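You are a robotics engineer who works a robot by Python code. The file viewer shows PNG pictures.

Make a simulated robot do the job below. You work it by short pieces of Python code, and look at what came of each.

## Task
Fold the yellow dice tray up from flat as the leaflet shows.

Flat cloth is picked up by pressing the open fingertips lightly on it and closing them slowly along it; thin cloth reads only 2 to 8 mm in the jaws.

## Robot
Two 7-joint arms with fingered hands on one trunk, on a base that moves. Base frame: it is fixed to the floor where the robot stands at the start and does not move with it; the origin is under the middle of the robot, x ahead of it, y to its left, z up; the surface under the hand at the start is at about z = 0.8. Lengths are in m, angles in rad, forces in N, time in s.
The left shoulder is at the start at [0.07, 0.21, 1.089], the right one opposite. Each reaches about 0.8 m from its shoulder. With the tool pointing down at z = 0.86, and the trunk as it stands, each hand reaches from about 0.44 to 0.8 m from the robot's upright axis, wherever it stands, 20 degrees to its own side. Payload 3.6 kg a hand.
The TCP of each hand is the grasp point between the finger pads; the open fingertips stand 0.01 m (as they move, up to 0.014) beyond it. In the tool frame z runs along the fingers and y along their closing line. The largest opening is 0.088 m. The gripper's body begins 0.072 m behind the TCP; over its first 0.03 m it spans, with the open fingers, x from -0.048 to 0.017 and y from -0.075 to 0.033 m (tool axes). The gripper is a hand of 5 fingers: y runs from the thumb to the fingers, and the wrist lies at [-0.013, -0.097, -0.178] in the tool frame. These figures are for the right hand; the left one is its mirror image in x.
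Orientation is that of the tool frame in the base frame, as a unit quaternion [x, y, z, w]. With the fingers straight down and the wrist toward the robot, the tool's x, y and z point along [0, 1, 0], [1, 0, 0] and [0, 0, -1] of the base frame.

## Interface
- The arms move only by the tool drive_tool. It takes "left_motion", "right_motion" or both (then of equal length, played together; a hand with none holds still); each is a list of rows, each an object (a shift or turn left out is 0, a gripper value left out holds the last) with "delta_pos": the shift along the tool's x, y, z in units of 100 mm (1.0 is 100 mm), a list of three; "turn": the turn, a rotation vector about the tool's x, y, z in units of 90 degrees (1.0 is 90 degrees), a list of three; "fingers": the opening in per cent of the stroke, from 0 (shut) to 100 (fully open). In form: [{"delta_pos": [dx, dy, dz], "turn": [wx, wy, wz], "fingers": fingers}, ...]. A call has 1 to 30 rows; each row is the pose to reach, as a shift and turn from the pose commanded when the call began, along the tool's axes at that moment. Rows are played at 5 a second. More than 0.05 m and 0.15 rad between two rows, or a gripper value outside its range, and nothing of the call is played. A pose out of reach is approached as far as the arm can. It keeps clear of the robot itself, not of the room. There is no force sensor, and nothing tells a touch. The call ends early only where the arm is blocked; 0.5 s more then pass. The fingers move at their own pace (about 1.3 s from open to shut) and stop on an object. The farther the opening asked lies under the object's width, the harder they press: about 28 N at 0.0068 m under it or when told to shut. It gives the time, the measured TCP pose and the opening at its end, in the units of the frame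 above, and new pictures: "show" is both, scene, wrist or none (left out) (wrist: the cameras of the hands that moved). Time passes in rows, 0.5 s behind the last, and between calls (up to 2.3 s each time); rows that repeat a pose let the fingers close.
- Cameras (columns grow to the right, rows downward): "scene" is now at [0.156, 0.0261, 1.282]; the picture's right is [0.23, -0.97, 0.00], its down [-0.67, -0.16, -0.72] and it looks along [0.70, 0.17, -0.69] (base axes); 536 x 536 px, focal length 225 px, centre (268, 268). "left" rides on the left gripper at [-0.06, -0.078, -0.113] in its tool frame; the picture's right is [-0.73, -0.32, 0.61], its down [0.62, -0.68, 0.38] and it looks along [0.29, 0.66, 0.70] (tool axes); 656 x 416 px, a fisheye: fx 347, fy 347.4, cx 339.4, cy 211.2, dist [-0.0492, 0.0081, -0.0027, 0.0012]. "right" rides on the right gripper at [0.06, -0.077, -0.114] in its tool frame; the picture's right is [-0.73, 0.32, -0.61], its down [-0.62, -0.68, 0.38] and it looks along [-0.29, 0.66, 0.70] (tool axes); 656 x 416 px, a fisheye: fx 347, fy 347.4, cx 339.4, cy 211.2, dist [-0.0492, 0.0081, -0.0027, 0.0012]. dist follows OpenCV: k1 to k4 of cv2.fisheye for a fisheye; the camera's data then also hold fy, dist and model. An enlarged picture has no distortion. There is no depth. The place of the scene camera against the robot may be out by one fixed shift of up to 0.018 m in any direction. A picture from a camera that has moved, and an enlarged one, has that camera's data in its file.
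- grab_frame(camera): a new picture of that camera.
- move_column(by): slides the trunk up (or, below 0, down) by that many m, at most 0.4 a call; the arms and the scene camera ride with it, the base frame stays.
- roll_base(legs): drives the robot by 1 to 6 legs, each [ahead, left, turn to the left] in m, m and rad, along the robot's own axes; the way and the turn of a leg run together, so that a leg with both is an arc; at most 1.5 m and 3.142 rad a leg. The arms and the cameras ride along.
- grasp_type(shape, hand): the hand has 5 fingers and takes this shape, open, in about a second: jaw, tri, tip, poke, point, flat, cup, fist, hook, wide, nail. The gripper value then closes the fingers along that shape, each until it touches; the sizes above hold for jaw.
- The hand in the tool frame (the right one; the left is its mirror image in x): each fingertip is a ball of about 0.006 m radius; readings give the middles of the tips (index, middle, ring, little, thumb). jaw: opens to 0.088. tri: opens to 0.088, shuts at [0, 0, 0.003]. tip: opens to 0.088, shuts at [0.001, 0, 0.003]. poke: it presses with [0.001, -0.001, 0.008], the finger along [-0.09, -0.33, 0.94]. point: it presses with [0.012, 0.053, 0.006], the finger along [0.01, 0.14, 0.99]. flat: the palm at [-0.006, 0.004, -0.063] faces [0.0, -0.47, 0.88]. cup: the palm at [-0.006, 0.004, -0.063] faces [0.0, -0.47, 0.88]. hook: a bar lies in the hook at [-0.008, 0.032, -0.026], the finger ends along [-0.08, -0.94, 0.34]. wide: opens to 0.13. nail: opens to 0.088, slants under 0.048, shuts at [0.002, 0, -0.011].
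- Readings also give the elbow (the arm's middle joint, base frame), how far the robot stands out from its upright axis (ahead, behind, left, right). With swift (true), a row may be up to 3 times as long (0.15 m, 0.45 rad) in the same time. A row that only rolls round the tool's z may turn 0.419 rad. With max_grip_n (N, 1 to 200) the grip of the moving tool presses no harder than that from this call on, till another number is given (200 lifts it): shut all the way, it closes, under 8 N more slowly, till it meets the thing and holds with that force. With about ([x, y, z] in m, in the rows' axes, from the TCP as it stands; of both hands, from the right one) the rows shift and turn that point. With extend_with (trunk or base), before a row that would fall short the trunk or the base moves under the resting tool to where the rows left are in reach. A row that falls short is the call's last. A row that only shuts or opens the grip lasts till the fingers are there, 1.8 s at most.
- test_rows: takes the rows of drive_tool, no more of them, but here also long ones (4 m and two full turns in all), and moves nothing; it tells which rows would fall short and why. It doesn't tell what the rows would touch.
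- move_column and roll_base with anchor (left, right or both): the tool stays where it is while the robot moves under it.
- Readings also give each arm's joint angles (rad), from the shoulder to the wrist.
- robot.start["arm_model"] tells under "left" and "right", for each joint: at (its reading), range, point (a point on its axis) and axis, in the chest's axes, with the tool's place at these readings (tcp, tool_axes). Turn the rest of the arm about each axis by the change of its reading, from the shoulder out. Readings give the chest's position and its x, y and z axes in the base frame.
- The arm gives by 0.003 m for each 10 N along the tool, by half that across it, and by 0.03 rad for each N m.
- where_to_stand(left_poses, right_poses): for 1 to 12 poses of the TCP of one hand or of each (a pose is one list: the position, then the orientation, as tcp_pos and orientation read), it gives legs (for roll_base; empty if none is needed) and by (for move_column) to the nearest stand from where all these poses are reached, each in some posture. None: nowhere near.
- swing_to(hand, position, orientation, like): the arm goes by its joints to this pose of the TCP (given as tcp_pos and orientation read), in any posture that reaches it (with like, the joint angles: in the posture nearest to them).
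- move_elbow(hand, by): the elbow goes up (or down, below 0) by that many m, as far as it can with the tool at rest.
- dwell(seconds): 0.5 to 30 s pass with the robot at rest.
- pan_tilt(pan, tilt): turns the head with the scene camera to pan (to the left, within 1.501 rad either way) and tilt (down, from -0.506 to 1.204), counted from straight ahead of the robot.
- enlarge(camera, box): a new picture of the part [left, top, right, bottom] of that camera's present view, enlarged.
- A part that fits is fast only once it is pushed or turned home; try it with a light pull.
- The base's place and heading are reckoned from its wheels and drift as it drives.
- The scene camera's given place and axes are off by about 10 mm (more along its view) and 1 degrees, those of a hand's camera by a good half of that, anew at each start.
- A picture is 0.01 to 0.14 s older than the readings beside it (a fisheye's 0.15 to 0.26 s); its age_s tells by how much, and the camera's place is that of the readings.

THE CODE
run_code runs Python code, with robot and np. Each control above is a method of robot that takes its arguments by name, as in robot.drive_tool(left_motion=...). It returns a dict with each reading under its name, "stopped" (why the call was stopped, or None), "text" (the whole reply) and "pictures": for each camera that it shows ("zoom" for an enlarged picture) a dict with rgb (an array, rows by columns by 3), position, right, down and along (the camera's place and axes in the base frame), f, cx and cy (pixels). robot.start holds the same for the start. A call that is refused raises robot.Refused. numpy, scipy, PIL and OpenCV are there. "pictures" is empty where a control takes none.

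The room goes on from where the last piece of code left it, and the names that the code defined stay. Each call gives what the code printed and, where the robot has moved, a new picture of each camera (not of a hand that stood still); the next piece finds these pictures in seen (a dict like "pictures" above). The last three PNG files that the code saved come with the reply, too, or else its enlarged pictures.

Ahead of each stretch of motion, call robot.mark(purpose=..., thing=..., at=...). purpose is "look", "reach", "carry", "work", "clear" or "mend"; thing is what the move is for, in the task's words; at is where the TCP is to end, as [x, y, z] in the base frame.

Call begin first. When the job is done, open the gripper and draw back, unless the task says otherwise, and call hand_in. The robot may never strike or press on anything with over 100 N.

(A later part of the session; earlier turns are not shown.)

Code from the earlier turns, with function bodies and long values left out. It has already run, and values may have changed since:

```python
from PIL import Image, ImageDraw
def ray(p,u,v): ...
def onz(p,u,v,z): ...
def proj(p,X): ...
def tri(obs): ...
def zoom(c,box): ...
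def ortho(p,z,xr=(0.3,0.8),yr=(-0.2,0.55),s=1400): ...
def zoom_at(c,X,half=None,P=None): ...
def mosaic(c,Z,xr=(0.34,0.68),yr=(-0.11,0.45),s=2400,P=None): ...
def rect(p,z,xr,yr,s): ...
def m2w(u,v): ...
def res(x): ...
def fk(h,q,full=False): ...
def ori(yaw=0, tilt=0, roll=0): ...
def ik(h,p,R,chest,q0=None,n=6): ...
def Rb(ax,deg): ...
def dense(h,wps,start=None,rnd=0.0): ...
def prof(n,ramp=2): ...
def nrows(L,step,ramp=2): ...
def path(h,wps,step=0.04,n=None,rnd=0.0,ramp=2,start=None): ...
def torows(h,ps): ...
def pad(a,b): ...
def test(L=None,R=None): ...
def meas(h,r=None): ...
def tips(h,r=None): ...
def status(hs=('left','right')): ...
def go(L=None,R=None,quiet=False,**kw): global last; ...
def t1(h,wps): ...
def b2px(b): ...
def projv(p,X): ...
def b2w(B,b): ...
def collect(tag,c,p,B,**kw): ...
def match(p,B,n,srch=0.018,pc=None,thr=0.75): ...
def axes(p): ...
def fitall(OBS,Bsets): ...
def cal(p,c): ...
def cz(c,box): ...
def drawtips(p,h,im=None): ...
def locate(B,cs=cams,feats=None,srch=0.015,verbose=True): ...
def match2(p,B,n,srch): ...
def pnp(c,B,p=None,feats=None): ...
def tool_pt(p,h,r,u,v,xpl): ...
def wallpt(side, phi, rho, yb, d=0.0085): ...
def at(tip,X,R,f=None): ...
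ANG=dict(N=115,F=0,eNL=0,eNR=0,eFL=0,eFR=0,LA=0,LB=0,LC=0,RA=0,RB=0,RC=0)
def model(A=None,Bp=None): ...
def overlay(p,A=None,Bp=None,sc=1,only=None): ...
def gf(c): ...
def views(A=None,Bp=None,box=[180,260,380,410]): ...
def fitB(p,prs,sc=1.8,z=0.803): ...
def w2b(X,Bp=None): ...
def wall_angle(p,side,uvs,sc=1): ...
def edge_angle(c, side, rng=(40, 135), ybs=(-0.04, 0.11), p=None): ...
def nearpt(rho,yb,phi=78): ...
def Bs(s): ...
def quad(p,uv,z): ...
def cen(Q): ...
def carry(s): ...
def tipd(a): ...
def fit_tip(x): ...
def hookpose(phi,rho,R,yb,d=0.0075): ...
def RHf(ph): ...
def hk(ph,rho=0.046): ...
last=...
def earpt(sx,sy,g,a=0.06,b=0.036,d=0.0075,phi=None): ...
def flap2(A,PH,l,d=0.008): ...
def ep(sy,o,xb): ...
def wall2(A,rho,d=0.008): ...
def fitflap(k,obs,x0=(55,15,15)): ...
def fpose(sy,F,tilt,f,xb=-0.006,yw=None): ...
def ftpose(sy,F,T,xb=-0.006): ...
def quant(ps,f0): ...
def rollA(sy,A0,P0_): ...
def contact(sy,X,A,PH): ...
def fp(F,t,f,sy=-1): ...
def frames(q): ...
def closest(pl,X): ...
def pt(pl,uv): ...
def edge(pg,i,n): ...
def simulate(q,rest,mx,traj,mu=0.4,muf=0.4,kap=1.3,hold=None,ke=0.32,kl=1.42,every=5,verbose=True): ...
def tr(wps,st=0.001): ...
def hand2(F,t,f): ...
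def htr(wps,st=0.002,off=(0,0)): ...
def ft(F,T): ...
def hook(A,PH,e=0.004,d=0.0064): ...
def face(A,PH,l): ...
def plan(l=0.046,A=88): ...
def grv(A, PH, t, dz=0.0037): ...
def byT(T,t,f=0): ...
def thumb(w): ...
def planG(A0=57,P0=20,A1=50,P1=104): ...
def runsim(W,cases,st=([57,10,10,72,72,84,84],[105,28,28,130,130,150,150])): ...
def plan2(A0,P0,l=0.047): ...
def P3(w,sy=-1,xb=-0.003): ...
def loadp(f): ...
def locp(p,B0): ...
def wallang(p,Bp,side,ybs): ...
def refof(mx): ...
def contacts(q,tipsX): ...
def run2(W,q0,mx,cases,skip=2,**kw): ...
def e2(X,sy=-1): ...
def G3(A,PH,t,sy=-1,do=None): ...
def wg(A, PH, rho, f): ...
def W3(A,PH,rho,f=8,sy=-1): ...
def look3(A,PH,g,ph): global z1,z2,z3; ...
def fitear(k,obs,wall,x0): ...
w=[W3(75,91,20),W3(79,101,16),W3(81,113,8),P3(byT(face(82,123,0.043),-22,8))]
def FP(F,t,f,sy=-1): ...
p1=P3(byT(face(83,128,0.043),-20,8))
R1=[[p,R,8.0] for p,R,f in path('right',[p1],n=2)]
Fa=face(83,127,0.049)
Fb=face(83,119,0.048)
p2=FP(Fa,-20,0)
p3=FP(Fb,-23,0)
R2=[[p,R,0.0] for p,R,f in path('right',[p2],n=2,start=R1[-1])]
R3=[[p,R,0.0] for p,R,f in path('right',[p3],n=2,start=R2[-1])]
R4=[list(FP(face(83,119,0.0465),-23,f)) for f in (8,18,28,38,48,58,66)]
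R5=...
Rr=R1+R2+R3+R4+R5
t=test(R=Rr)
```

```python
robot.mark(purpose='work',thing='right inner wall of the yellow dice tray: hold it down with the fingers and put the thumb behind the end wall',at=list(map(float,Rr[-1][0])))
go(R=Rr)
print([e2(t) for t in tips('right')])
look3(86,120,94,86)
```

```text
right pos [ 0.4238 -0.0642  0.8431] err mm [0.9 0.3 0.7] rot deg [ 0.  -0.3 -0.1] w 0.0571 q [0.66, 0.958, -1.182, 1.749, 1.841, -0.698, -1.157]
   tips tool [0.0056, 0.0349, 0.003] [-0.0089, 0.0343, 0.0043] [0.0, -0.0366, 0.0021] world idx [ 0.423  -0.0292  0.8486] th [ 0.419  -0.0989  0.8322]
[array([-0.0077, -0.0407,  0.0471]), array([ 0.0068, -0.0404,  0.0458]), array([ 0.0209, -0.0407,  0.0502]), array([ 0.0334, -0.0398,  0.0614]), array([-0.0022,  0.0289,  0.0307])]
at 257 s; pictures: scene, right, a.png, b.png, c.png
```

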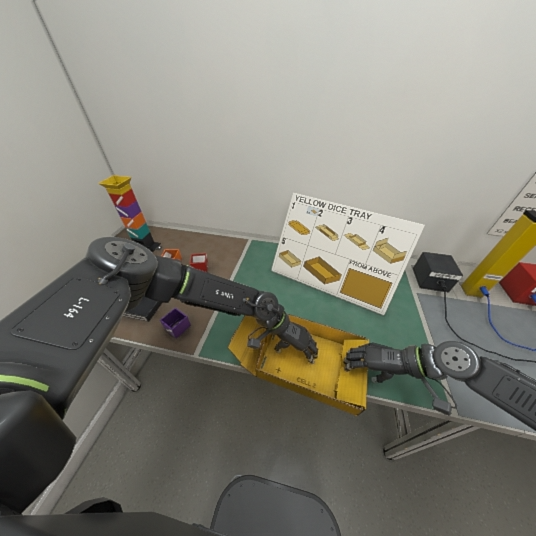

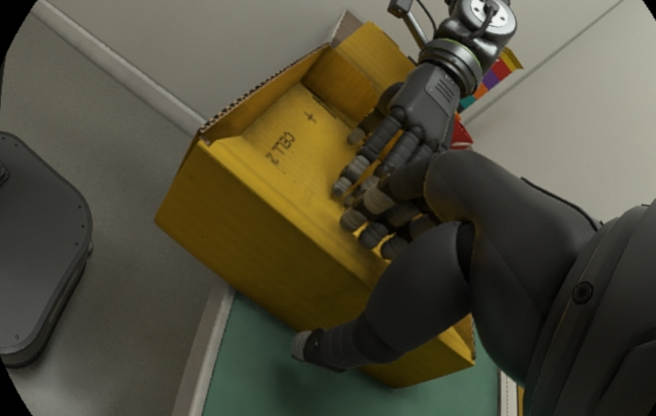

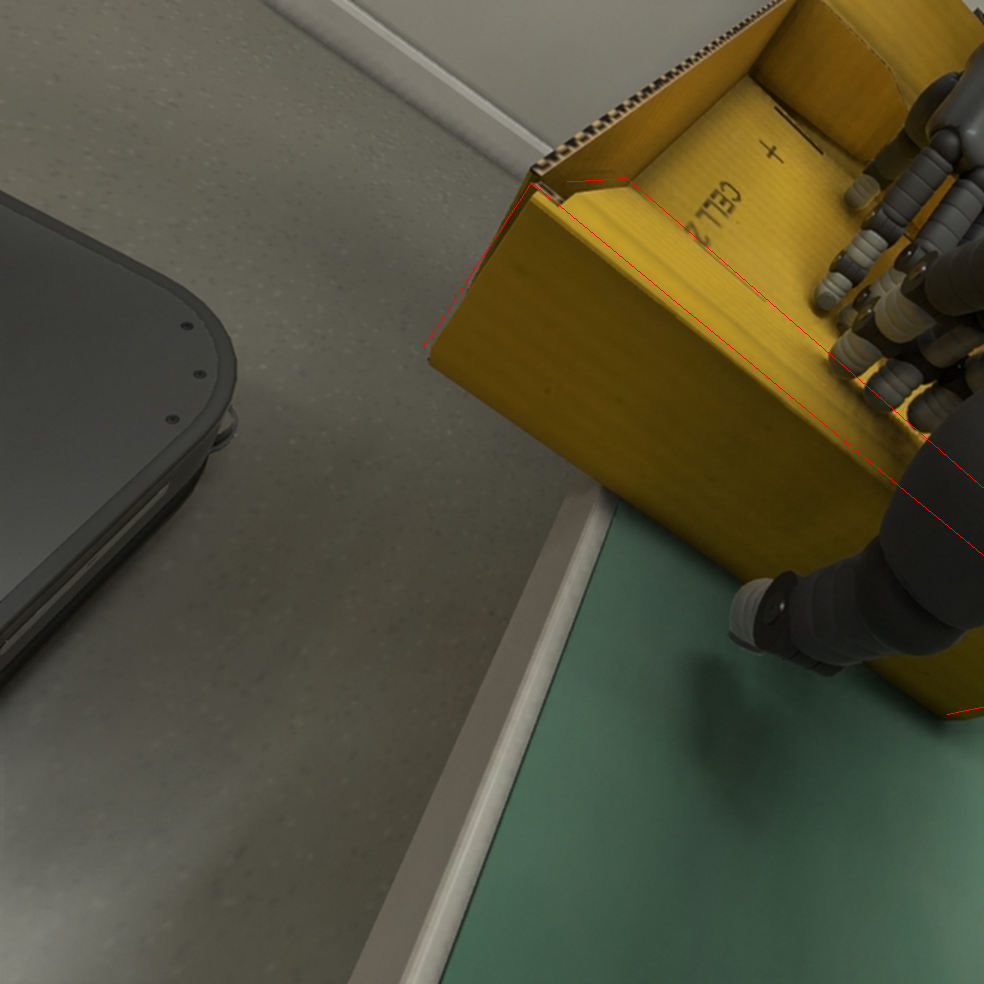

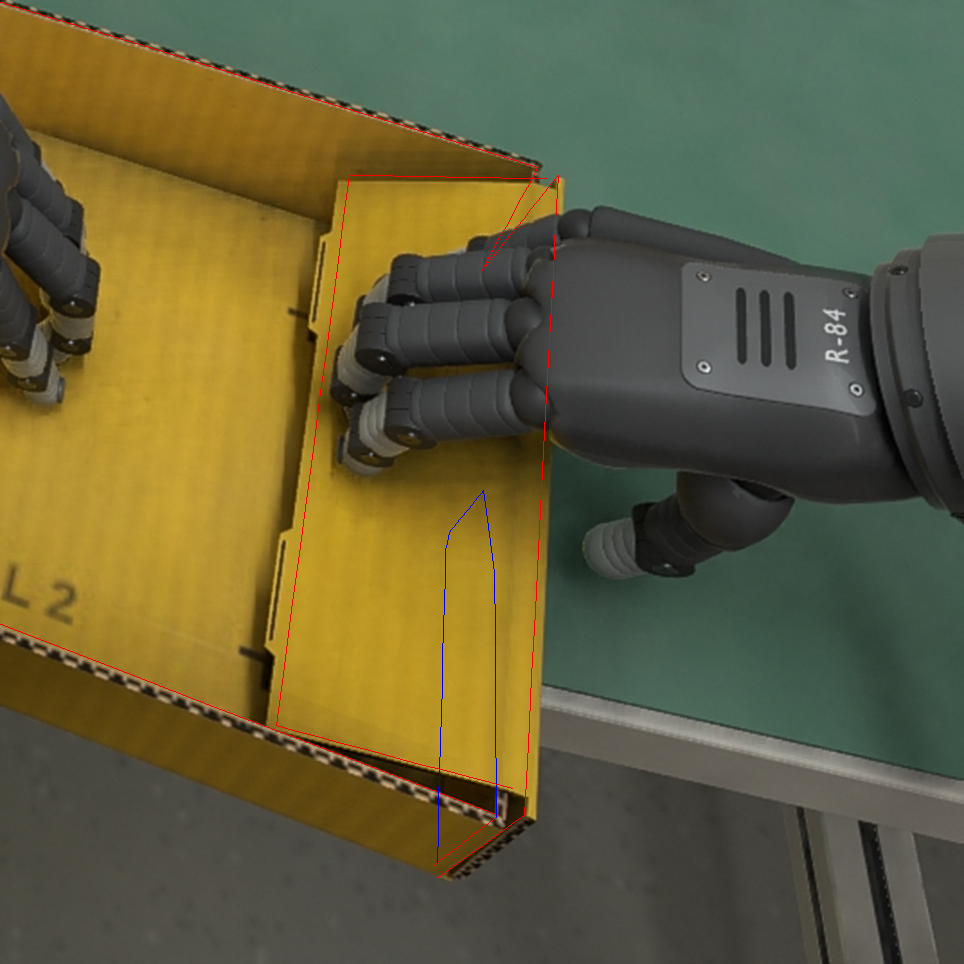

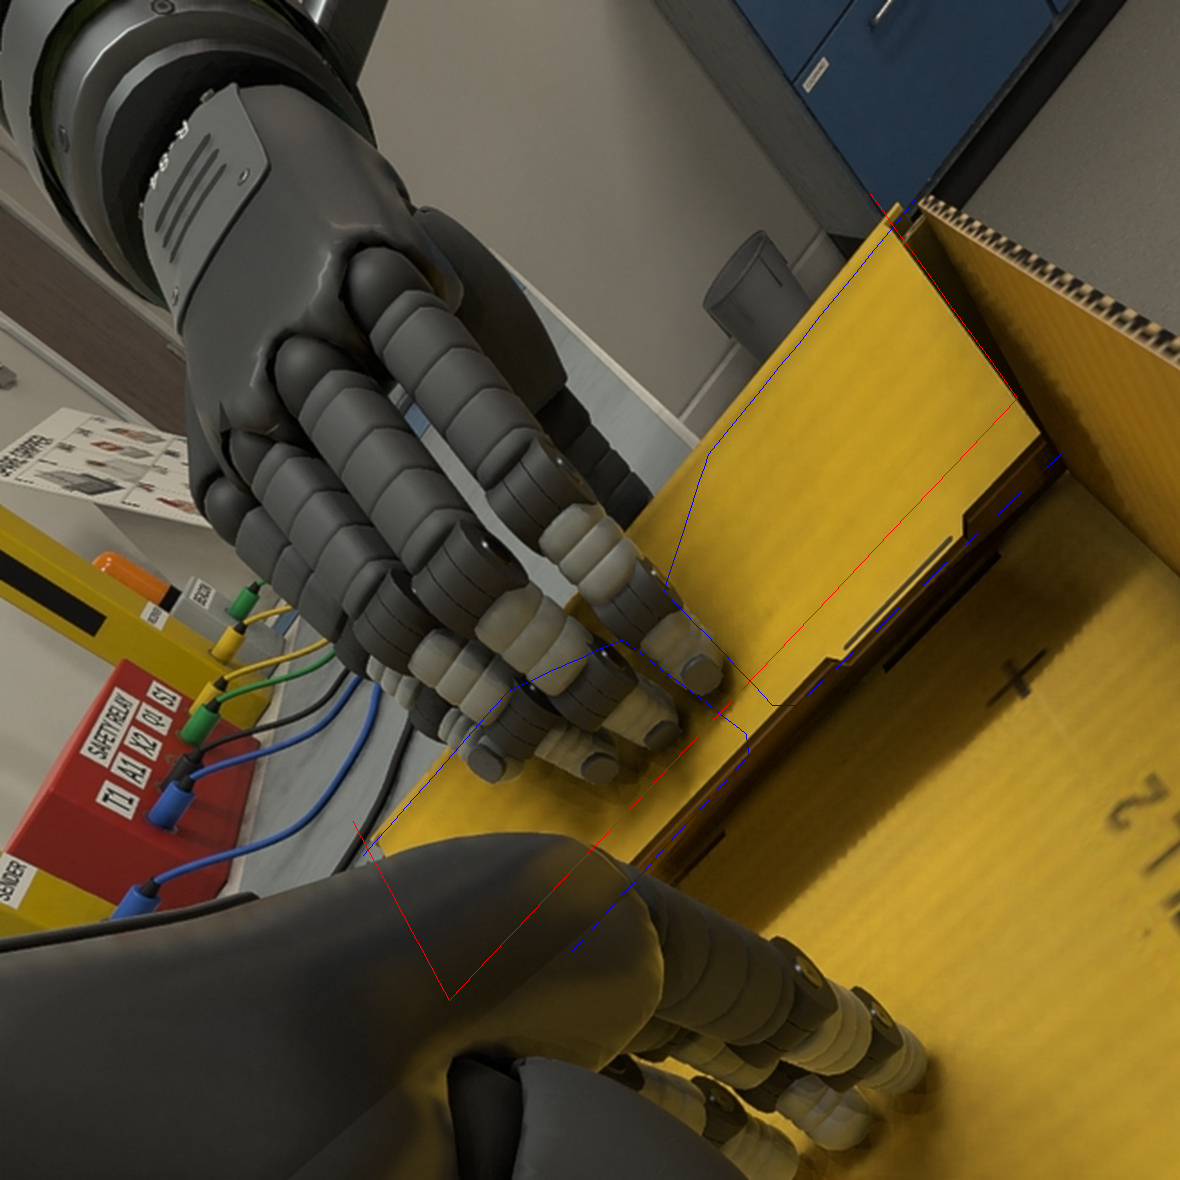

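```python
def FT(A,PH,l,rho,sy=-1,dT=0.007,dF=0.007):
    F,t,f=ft(flap2(A,PH,l,dF),wall2(A,rho,dT));return FP(F,t,f,sy)
w=[FT(86,132,0.042,0.031,dT=0.011),FT(88,146,0.040,0.028),FT(89,160,0.039,0.025),FT(90,172,0.038,0.0225),FT(90,180,0.038,0.0215)]
print([round(x[2],1) for x in w])
Rr=quant(path('right',w,n=12,ramp=2),66.0)
Rr+= [[Rr[-1][0],Rr[-1][1],0.0]]
for r in Rr: print(e2(r[0]+r[1]@np.array([0,0.0065+0.0435*r[2]/100,0.003]))[1:],e2(r[0]+r[1]@np.array([0,-0.0065-0.0435*r[2]/100,0.002]))[1:],round(r[2],1))
t=test(R=Rr)
if 'short' not in t['text']:
    robot.mark(purpose='work',thing='right inner wall of the yellow dice tray: press it out against the ears so the tabs drop into the slots',at=list(map(float,Rr[-1][0])))
    go(R=Rr)
    print(last['text'][:300])
    print([e2(t) for t in tips('right')])
    look3(90,180,90,88)
```

```text
[np.float64(45.9), np.float64(32.3), np.float64(22.8), np.float64(14.0), np.float64(8.0)]
[-0.04    0.0449] [0.0232 0.0307] 59.4
[-0.0386  0.0417] [0.0137 0.0311] 46.4
[-0.037   0.0391] [0.0119 0.0306] 42.2
[-0.037  0.037] [0.0121 0.0296] 42.2
[-0.0338  0.0343] [0.009  0.0292] 34.5
[-0.0333  0.0322] [0.0096 0.0282] 34.5
[-0.0293  0.0299] [0.0078 0.0275] 27.9
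[-0.0282  0.0279] [0.009  0.0264] 27.9
[-0.0229  0.0253] [0.0073 0.0251] 19.8
[-0.0171  0.0227] [0.007  0.0233] 12.8
[-0.0157  0.0217] [0.0084 0.0228] 12.8
[-0.013   0.0213] [0.007  0.0225] 8.0
[-0.0095  0.0213] [0.0035 0.0225] 0.0
every row is in reach
right fingertips at the last pose, as now bent (base frame): [[0.422, -0.031, 0.821], [0.436, -0.033, 0.821], [0.45, -0.034, 0.825], [0.463, -0.035, 0.836], [0.417, -0.102, 0.824]]
right pos [ 0.4228 -0.0665  0.8258] err mm [ 0.2  0.7 -0.1] rot deg [ 0.1 -0.   0.1] w 0.0249 q [0.815, 0.901, -1.351, 1.778, 1.475, -0.778, -0.77]
   tips tool [0.0058, 0.0206, 0.0035] [-0.009, 0.0211, 0.0041] [0.0015, -0.0125, 0.0008] world idx [ 0.4198 -0.0453  0.8221] th [ 0.4196 -0.0787  0.8251]
t: 262.6
left_tcp_pos: [0.4506, 0.103, 0.811]
left_orientation: [0.999, -0.034, 0.002, 0.012]
left_gripper_width: 0.078
left_shape: jaw
left_fingertips: [[-0.0049, 0.0498, 0.0016], [0.0093, 0.0504, 0.0028], [0.0247, 0.05, 0.0012], [0.0362, 0.0479, -0.0163], [-0.0013, -0.0473, 0.0003]]
left_joint ang
[array([-0.0087, -0.0243,  0.0206]), array([ 0.0061, -0.0248,  0.02  ]), array([ 0.0204, -0.0281,  0.0244]), array([ 0.0329, -0.0209,  0.0347]), array([-0.0043,  0.0088,  0.0236])]
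at 263 s; pictures: scene, right, a.png, b.png, c.png
```

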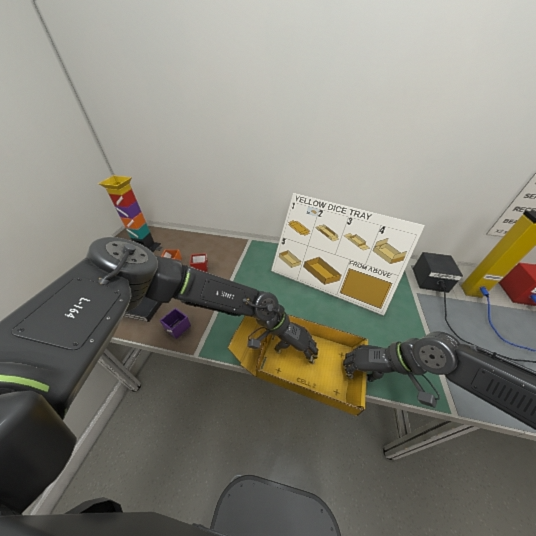

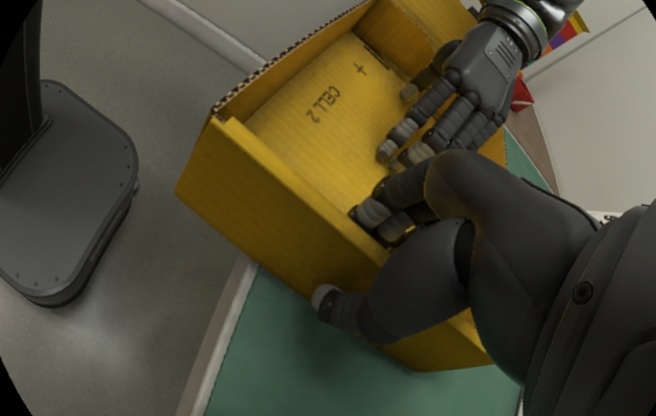

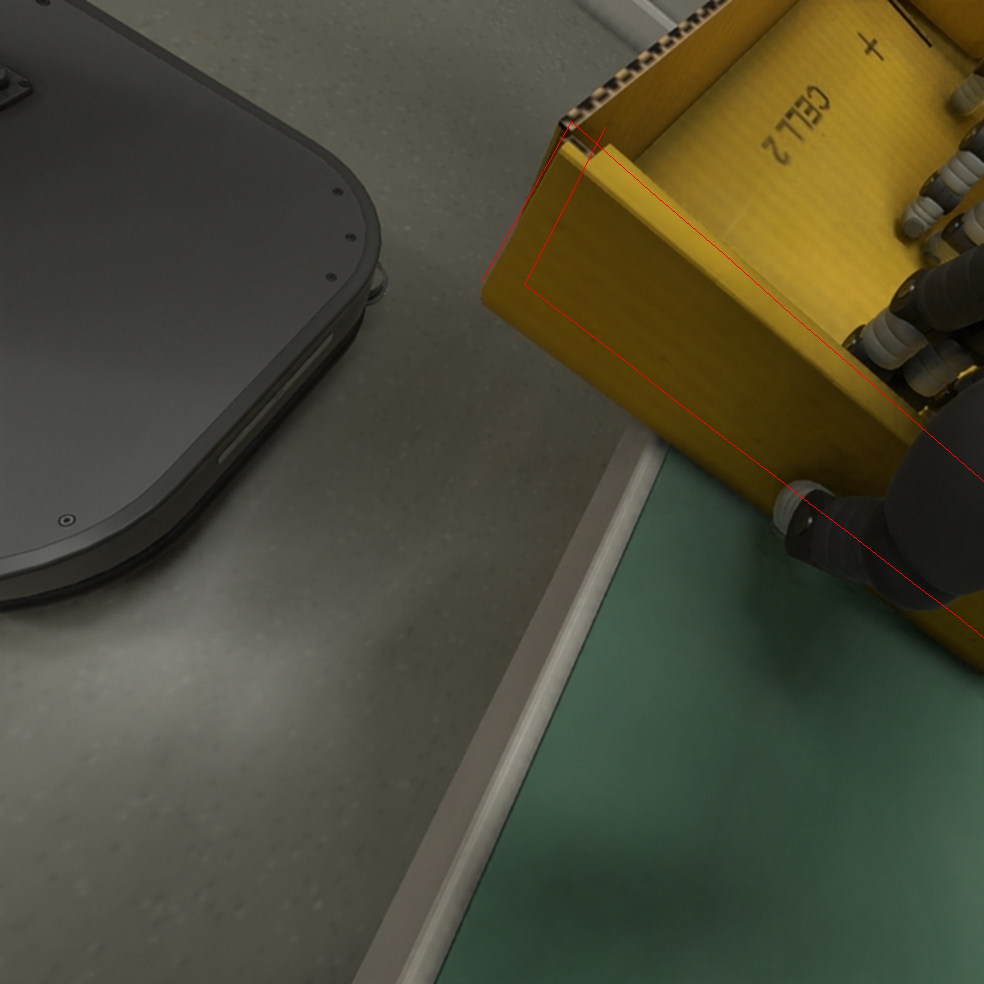

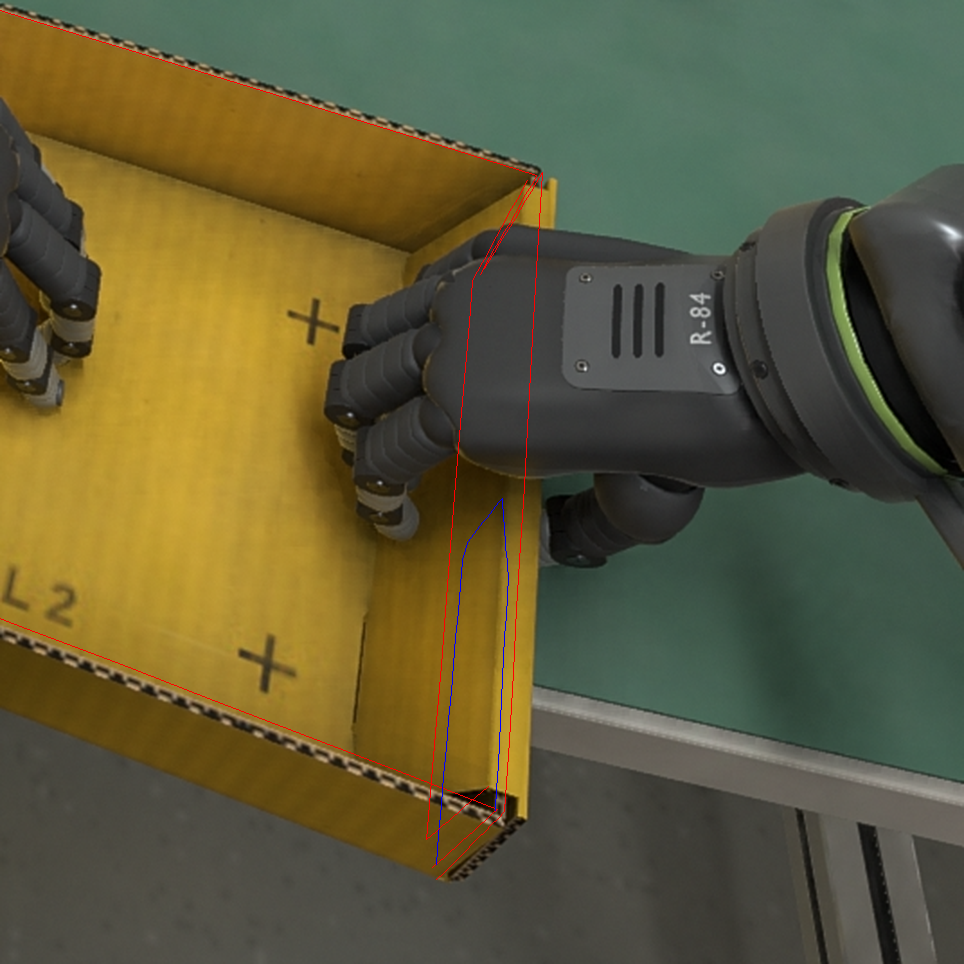

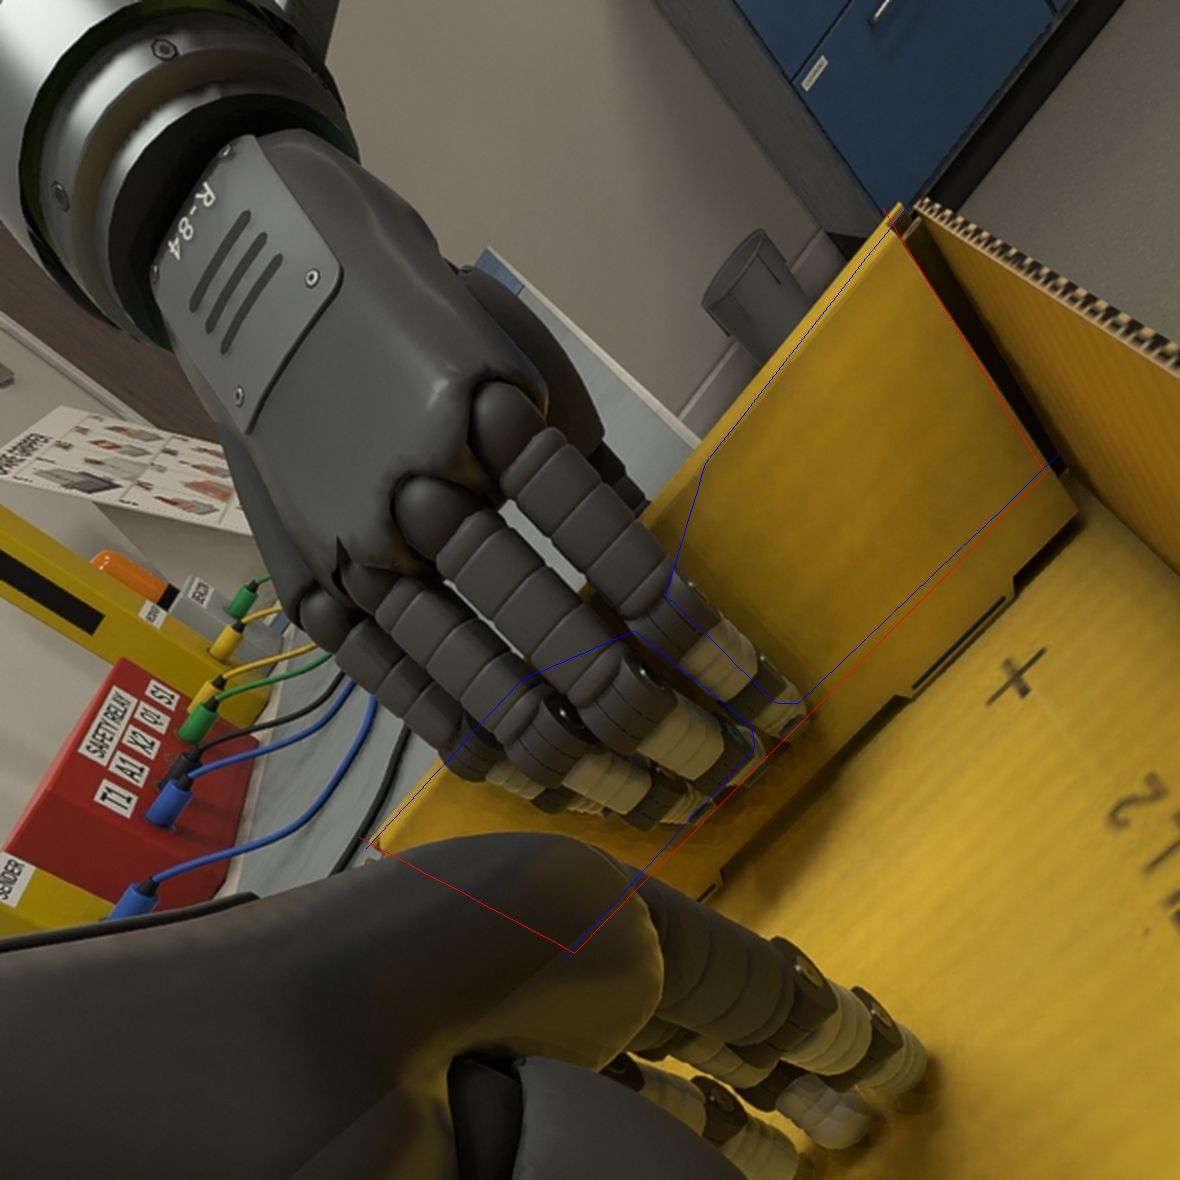

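```python
last=robot.dwell(seconds=0.5);print(last['right_gripper_width'],last['right_fingertips'],[e2(t) for t in tips('right')])
ANG.update(RA=88,RB=95,RC=70)
z1=cz('right',[185,85,265,165]);z2=cz('scene',[340,385,372,417]);z3=cz('left',[290,40,380,130])
overlay(z1,sc=1.5,only=['RA','RB','RC']).save('a.png');overlay(z2,sc=1.8,only=['RA','RB','RC','s-1-1']).save('b.png');overlay(z3,sc=1.5,only=['RC','s-1-1','c-1-1','base']).save('c.png')
```

```text
0.0182 [[0.0049, 0.0149, 0.003], [-0.0096, 0.0162, 0.0013], [-0.0235, 0.0151, -0.0011], [-0.0357, 0.0129, -0.011], [0.0009, -0.0084, 0.0001]] [array([-0.0092, -0.0174,  0.0217]), array([ 0.0053, -0.0187,  0.0234]), array([ 0.0192, -0.0177,  0.0258]), array([ 0.0314, -0.0156,  0.0357]), array([-0.0051,  0.0059,  0.0248])]
at 265 s; pictures: scene, right, a.png, b.png, c.png
```

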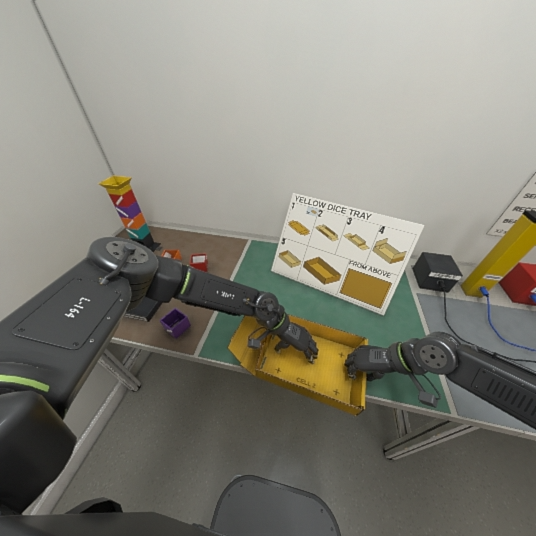

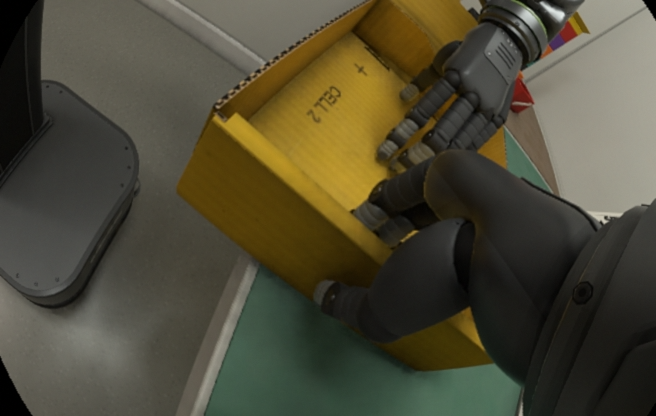

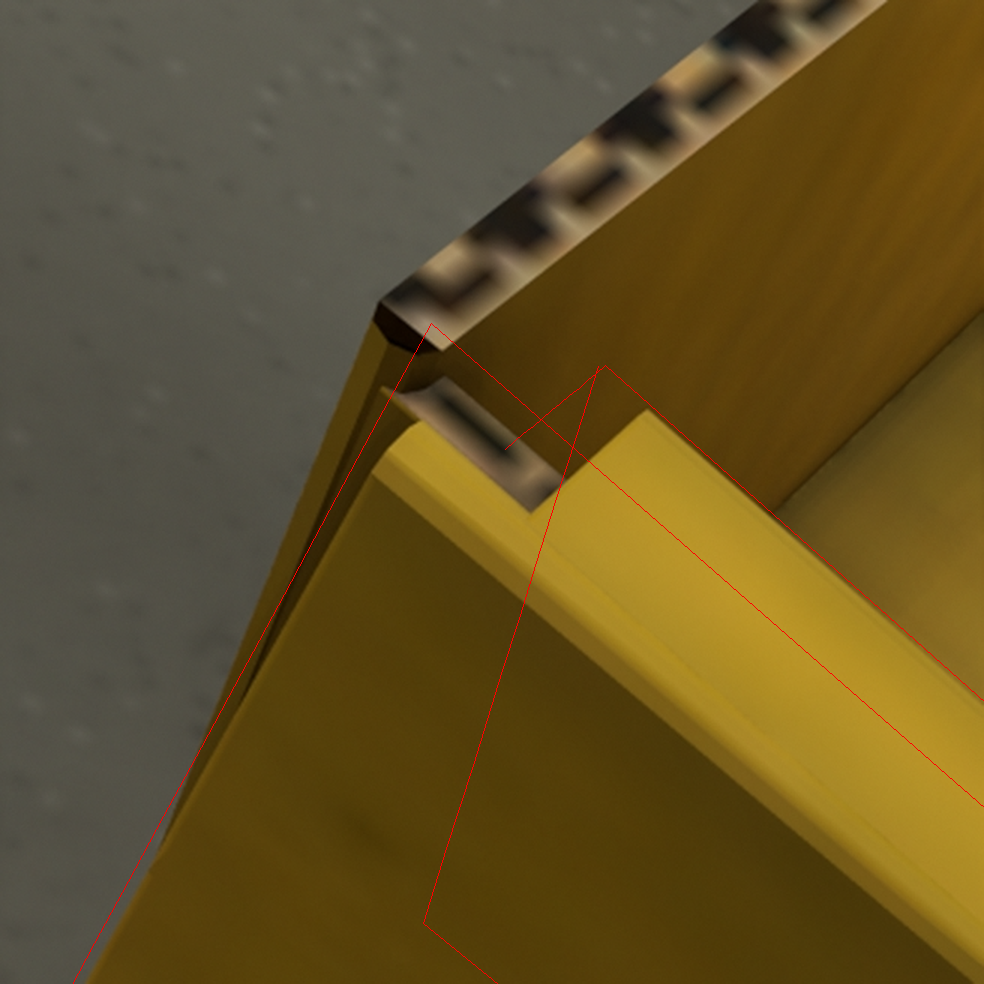

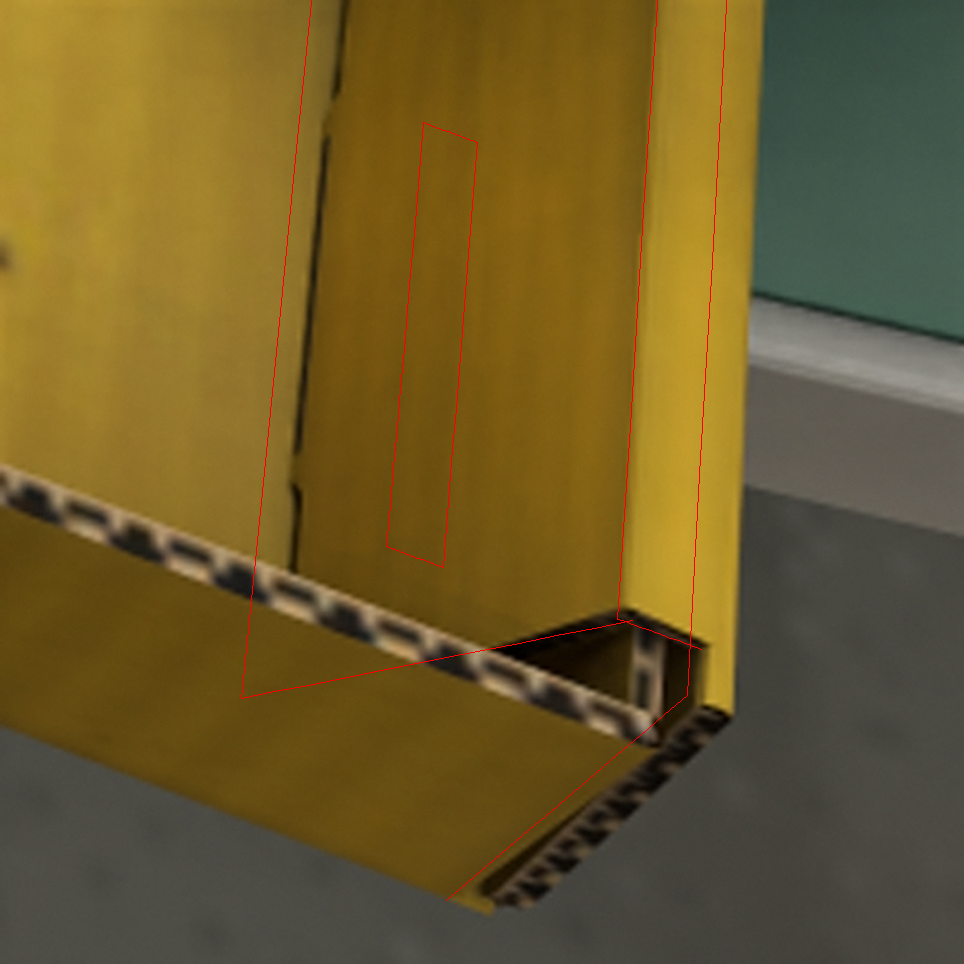

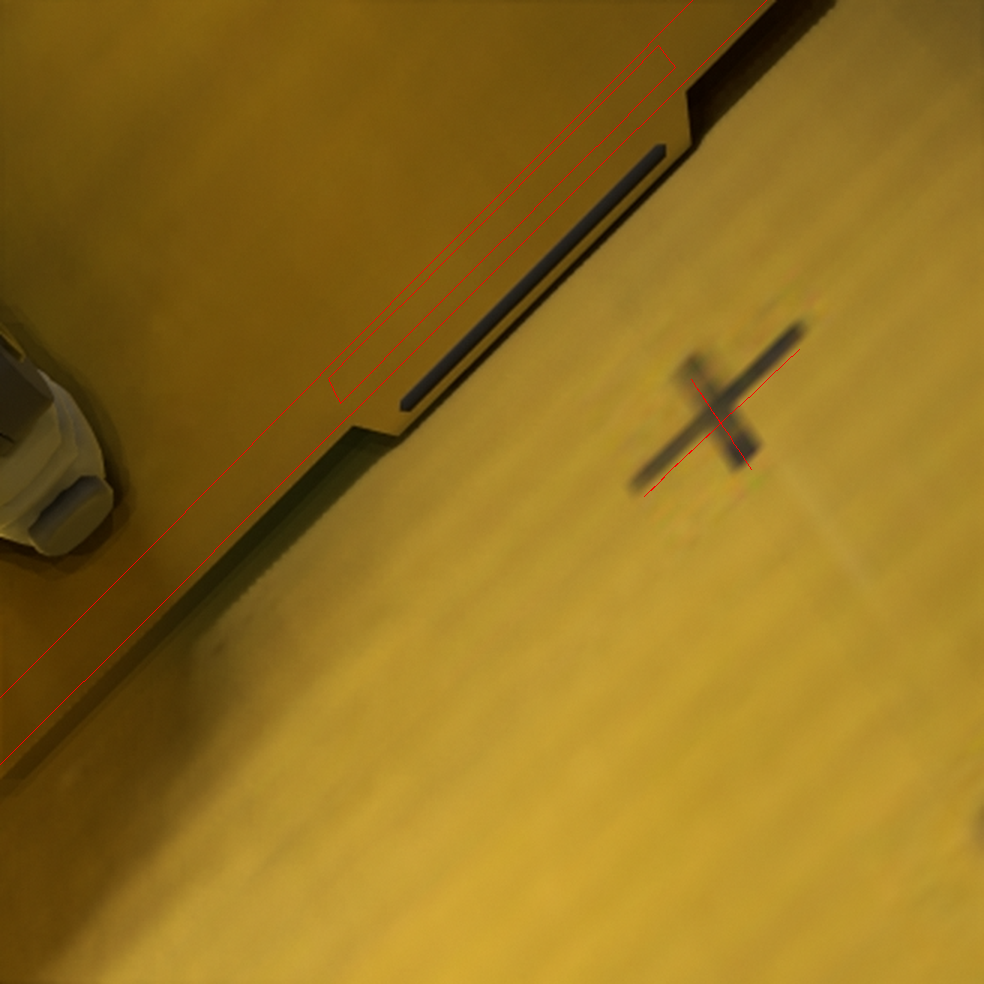

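```python
last=robot.dwell(seconds=2);print(last['right_gripper_width'],last['right_fingertips'],[e2(t) for t in tips('right')]);print(last['text'][:120])
ANG.update(RA=88,RB=92,RC=86)
z1=cz('right',[185,85,265,165]);z2=cz('scene',[340,385,372,417]);z3=cz('left',[290,40,380,130])
overlay(z1,sc=1.5,only=['RA','RB','RC']).save('a.png');overlay(z2,sc=1.8,only=['s-1-1']).save('b.png');overlay(z3,sc=1.5,only=['s-1-1','c-1-1']).save('c.png')
```

```text
0.012 [[0.0043, 0.0109, 0.0016], [-0.0095, 0.0106, 0.0019], [-0.023, 0.0109, -0.0005], [-0.0361, 0.0116, -0.0111], [0.0012, -0.0046, -0.0002]] [array([-0.0074, -0.0106,  0.0219]), array([ 0.0064, -0.0103,  0.0216]), array([ 0.0199, -0.0107,  0.0239]), array([ 0.033 , -0.0115,  0.0345]), array([-0.0043,  0.0048,  0.0239])]
t: 269.2
left_tcp_pos: [0.4506, 0.1028, 0.8109]
left_orientation: [0.999, -0.034, 0.003, 0.011]
left_gripper_width: 0.07
at 269 s; pictures: scene, right, a.png, b.png, c.png
```

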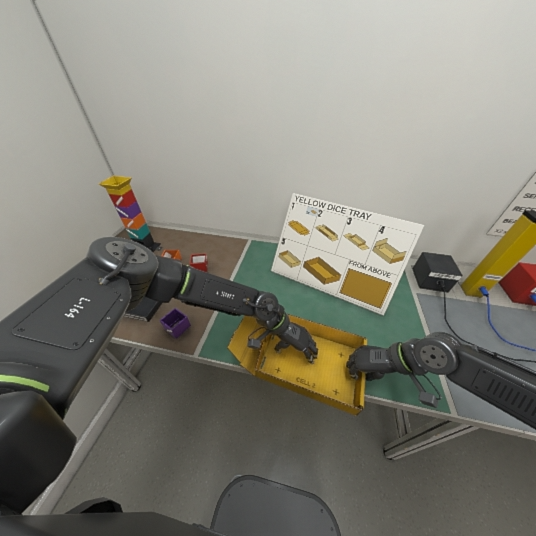

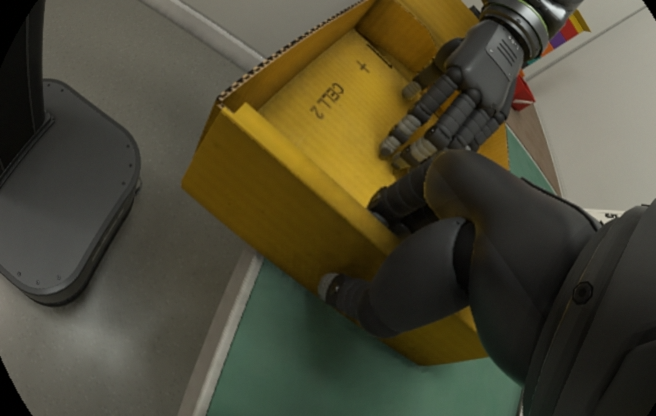

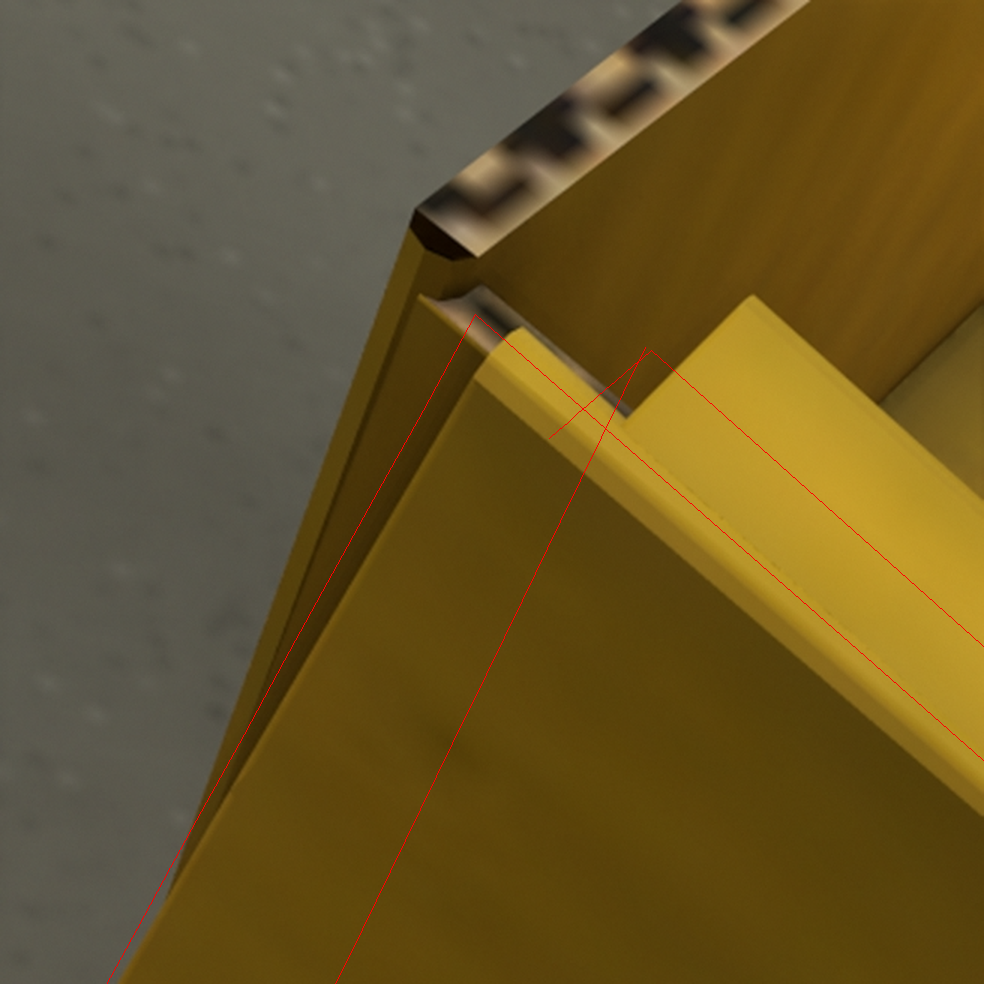

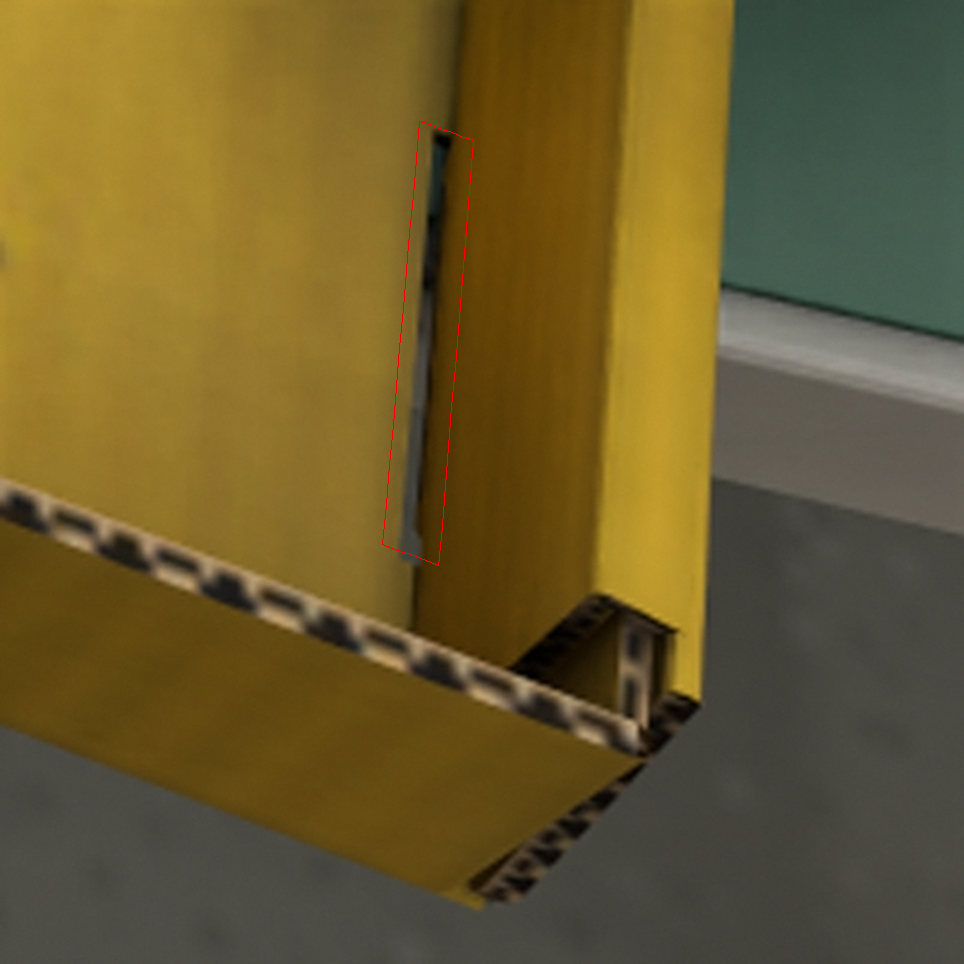

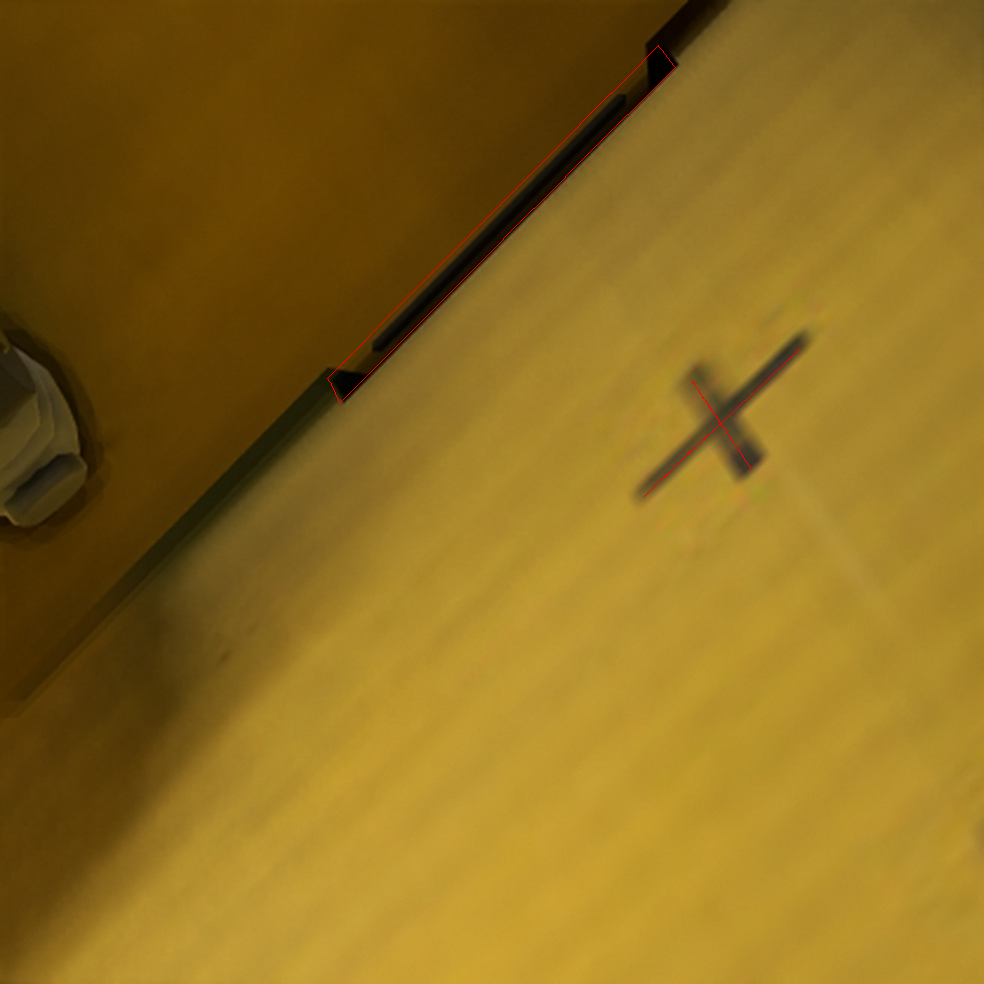

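```python
print(last['text'])
print([k for k in last.keys()])
Image.fromarray(cz('scene',[272,245,342,295])['rgb']).resize((1072,766),Image.LANCZOS).save('a.png')
Image.fromarray(cz('scene',[335,262,400,318])['rgb']).resize((1072,920),Image.LANCZOS).save('b.png')
Image.fromarray(cz('left',[310,35,365,80])['rgb']).save('c.png')
```

```text
t: 269.2
left_tcp_pos: [0.4506, 0.1028, 0.8109]
left_orientation: [0.999, -0.034, 0.003, 0.011]
left_gripper_width: 0.0767
left_shape: jaw
left_fingertips: [[-0.0049, 0.0498, 0.0016], [0.0093, 0.0504, 0.0028], [0.0247, 0.05, 0.0012], [0.0362, 0.0479, -0.0163], [-0.0014, -0.0463, 0.0]]
left_joint angles: [1.356, 0.482, -2.107, 1.501, -0.984, 0.438, 2.009]
left_elbow: [0.3446, 0.3993, 1.164]
right_tcp_pos: [0.422, -0.0704, 0.8251]
right_orientation: [0.068, 0.998, -0.006, -0.001]
right_gripper_width: 0.012
right_shape: jaw
right_fingertips: [[0.0043, 0.0109, 0.0016], [-0.0095, 0.0106, 0.0019], [-0.023, 0.0109, -0.0005], [-0.0361, 0.0116, -0.0111], [0.0012, -0.0046, -0.0002]]
right_joint angles: [0.813, 0.904, -1.351, 1.773, 1.484, -0.784, -0.78]
right_elbow: [0.2294, -0.36, 1.0992]
trunk travel left (down, up): [-0.775, 0.165]
robot x, y, heading: [-0.0005, 0.0708, -0.001]
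stands out: [0.521, 0.267, 0.407, 0.506]
chest position: [0.0009, 0.0693, 1.2382]
chest axes: [[1.0, -0.0008, -0.0004], [0.0008, 1.0, 0.0011], [0.0004, -0.0011, 1.0]]
head pan, tilt: [0.232, 0.759]
['stopped', 'text', 't', 'left_tcp_pos', 'left_orientation', 'left_gripper_width', 'left_shape', 'left_fingertips', 'left_joint angles', 'left_elbow', 'right_tcp_pos', 'right_orientation', 'right_gripper_width', 'right_shape', 'right_fingertips', 'right_joint angles', 'right_elbow', 'trunk travel left (down, up)', 'robot x, y, heading', 'stands out', 'chest position', 'chest axes', 'head pan, tilt', 'pictures']
at 273 s; pictures: a.png, b.png, c.png
```

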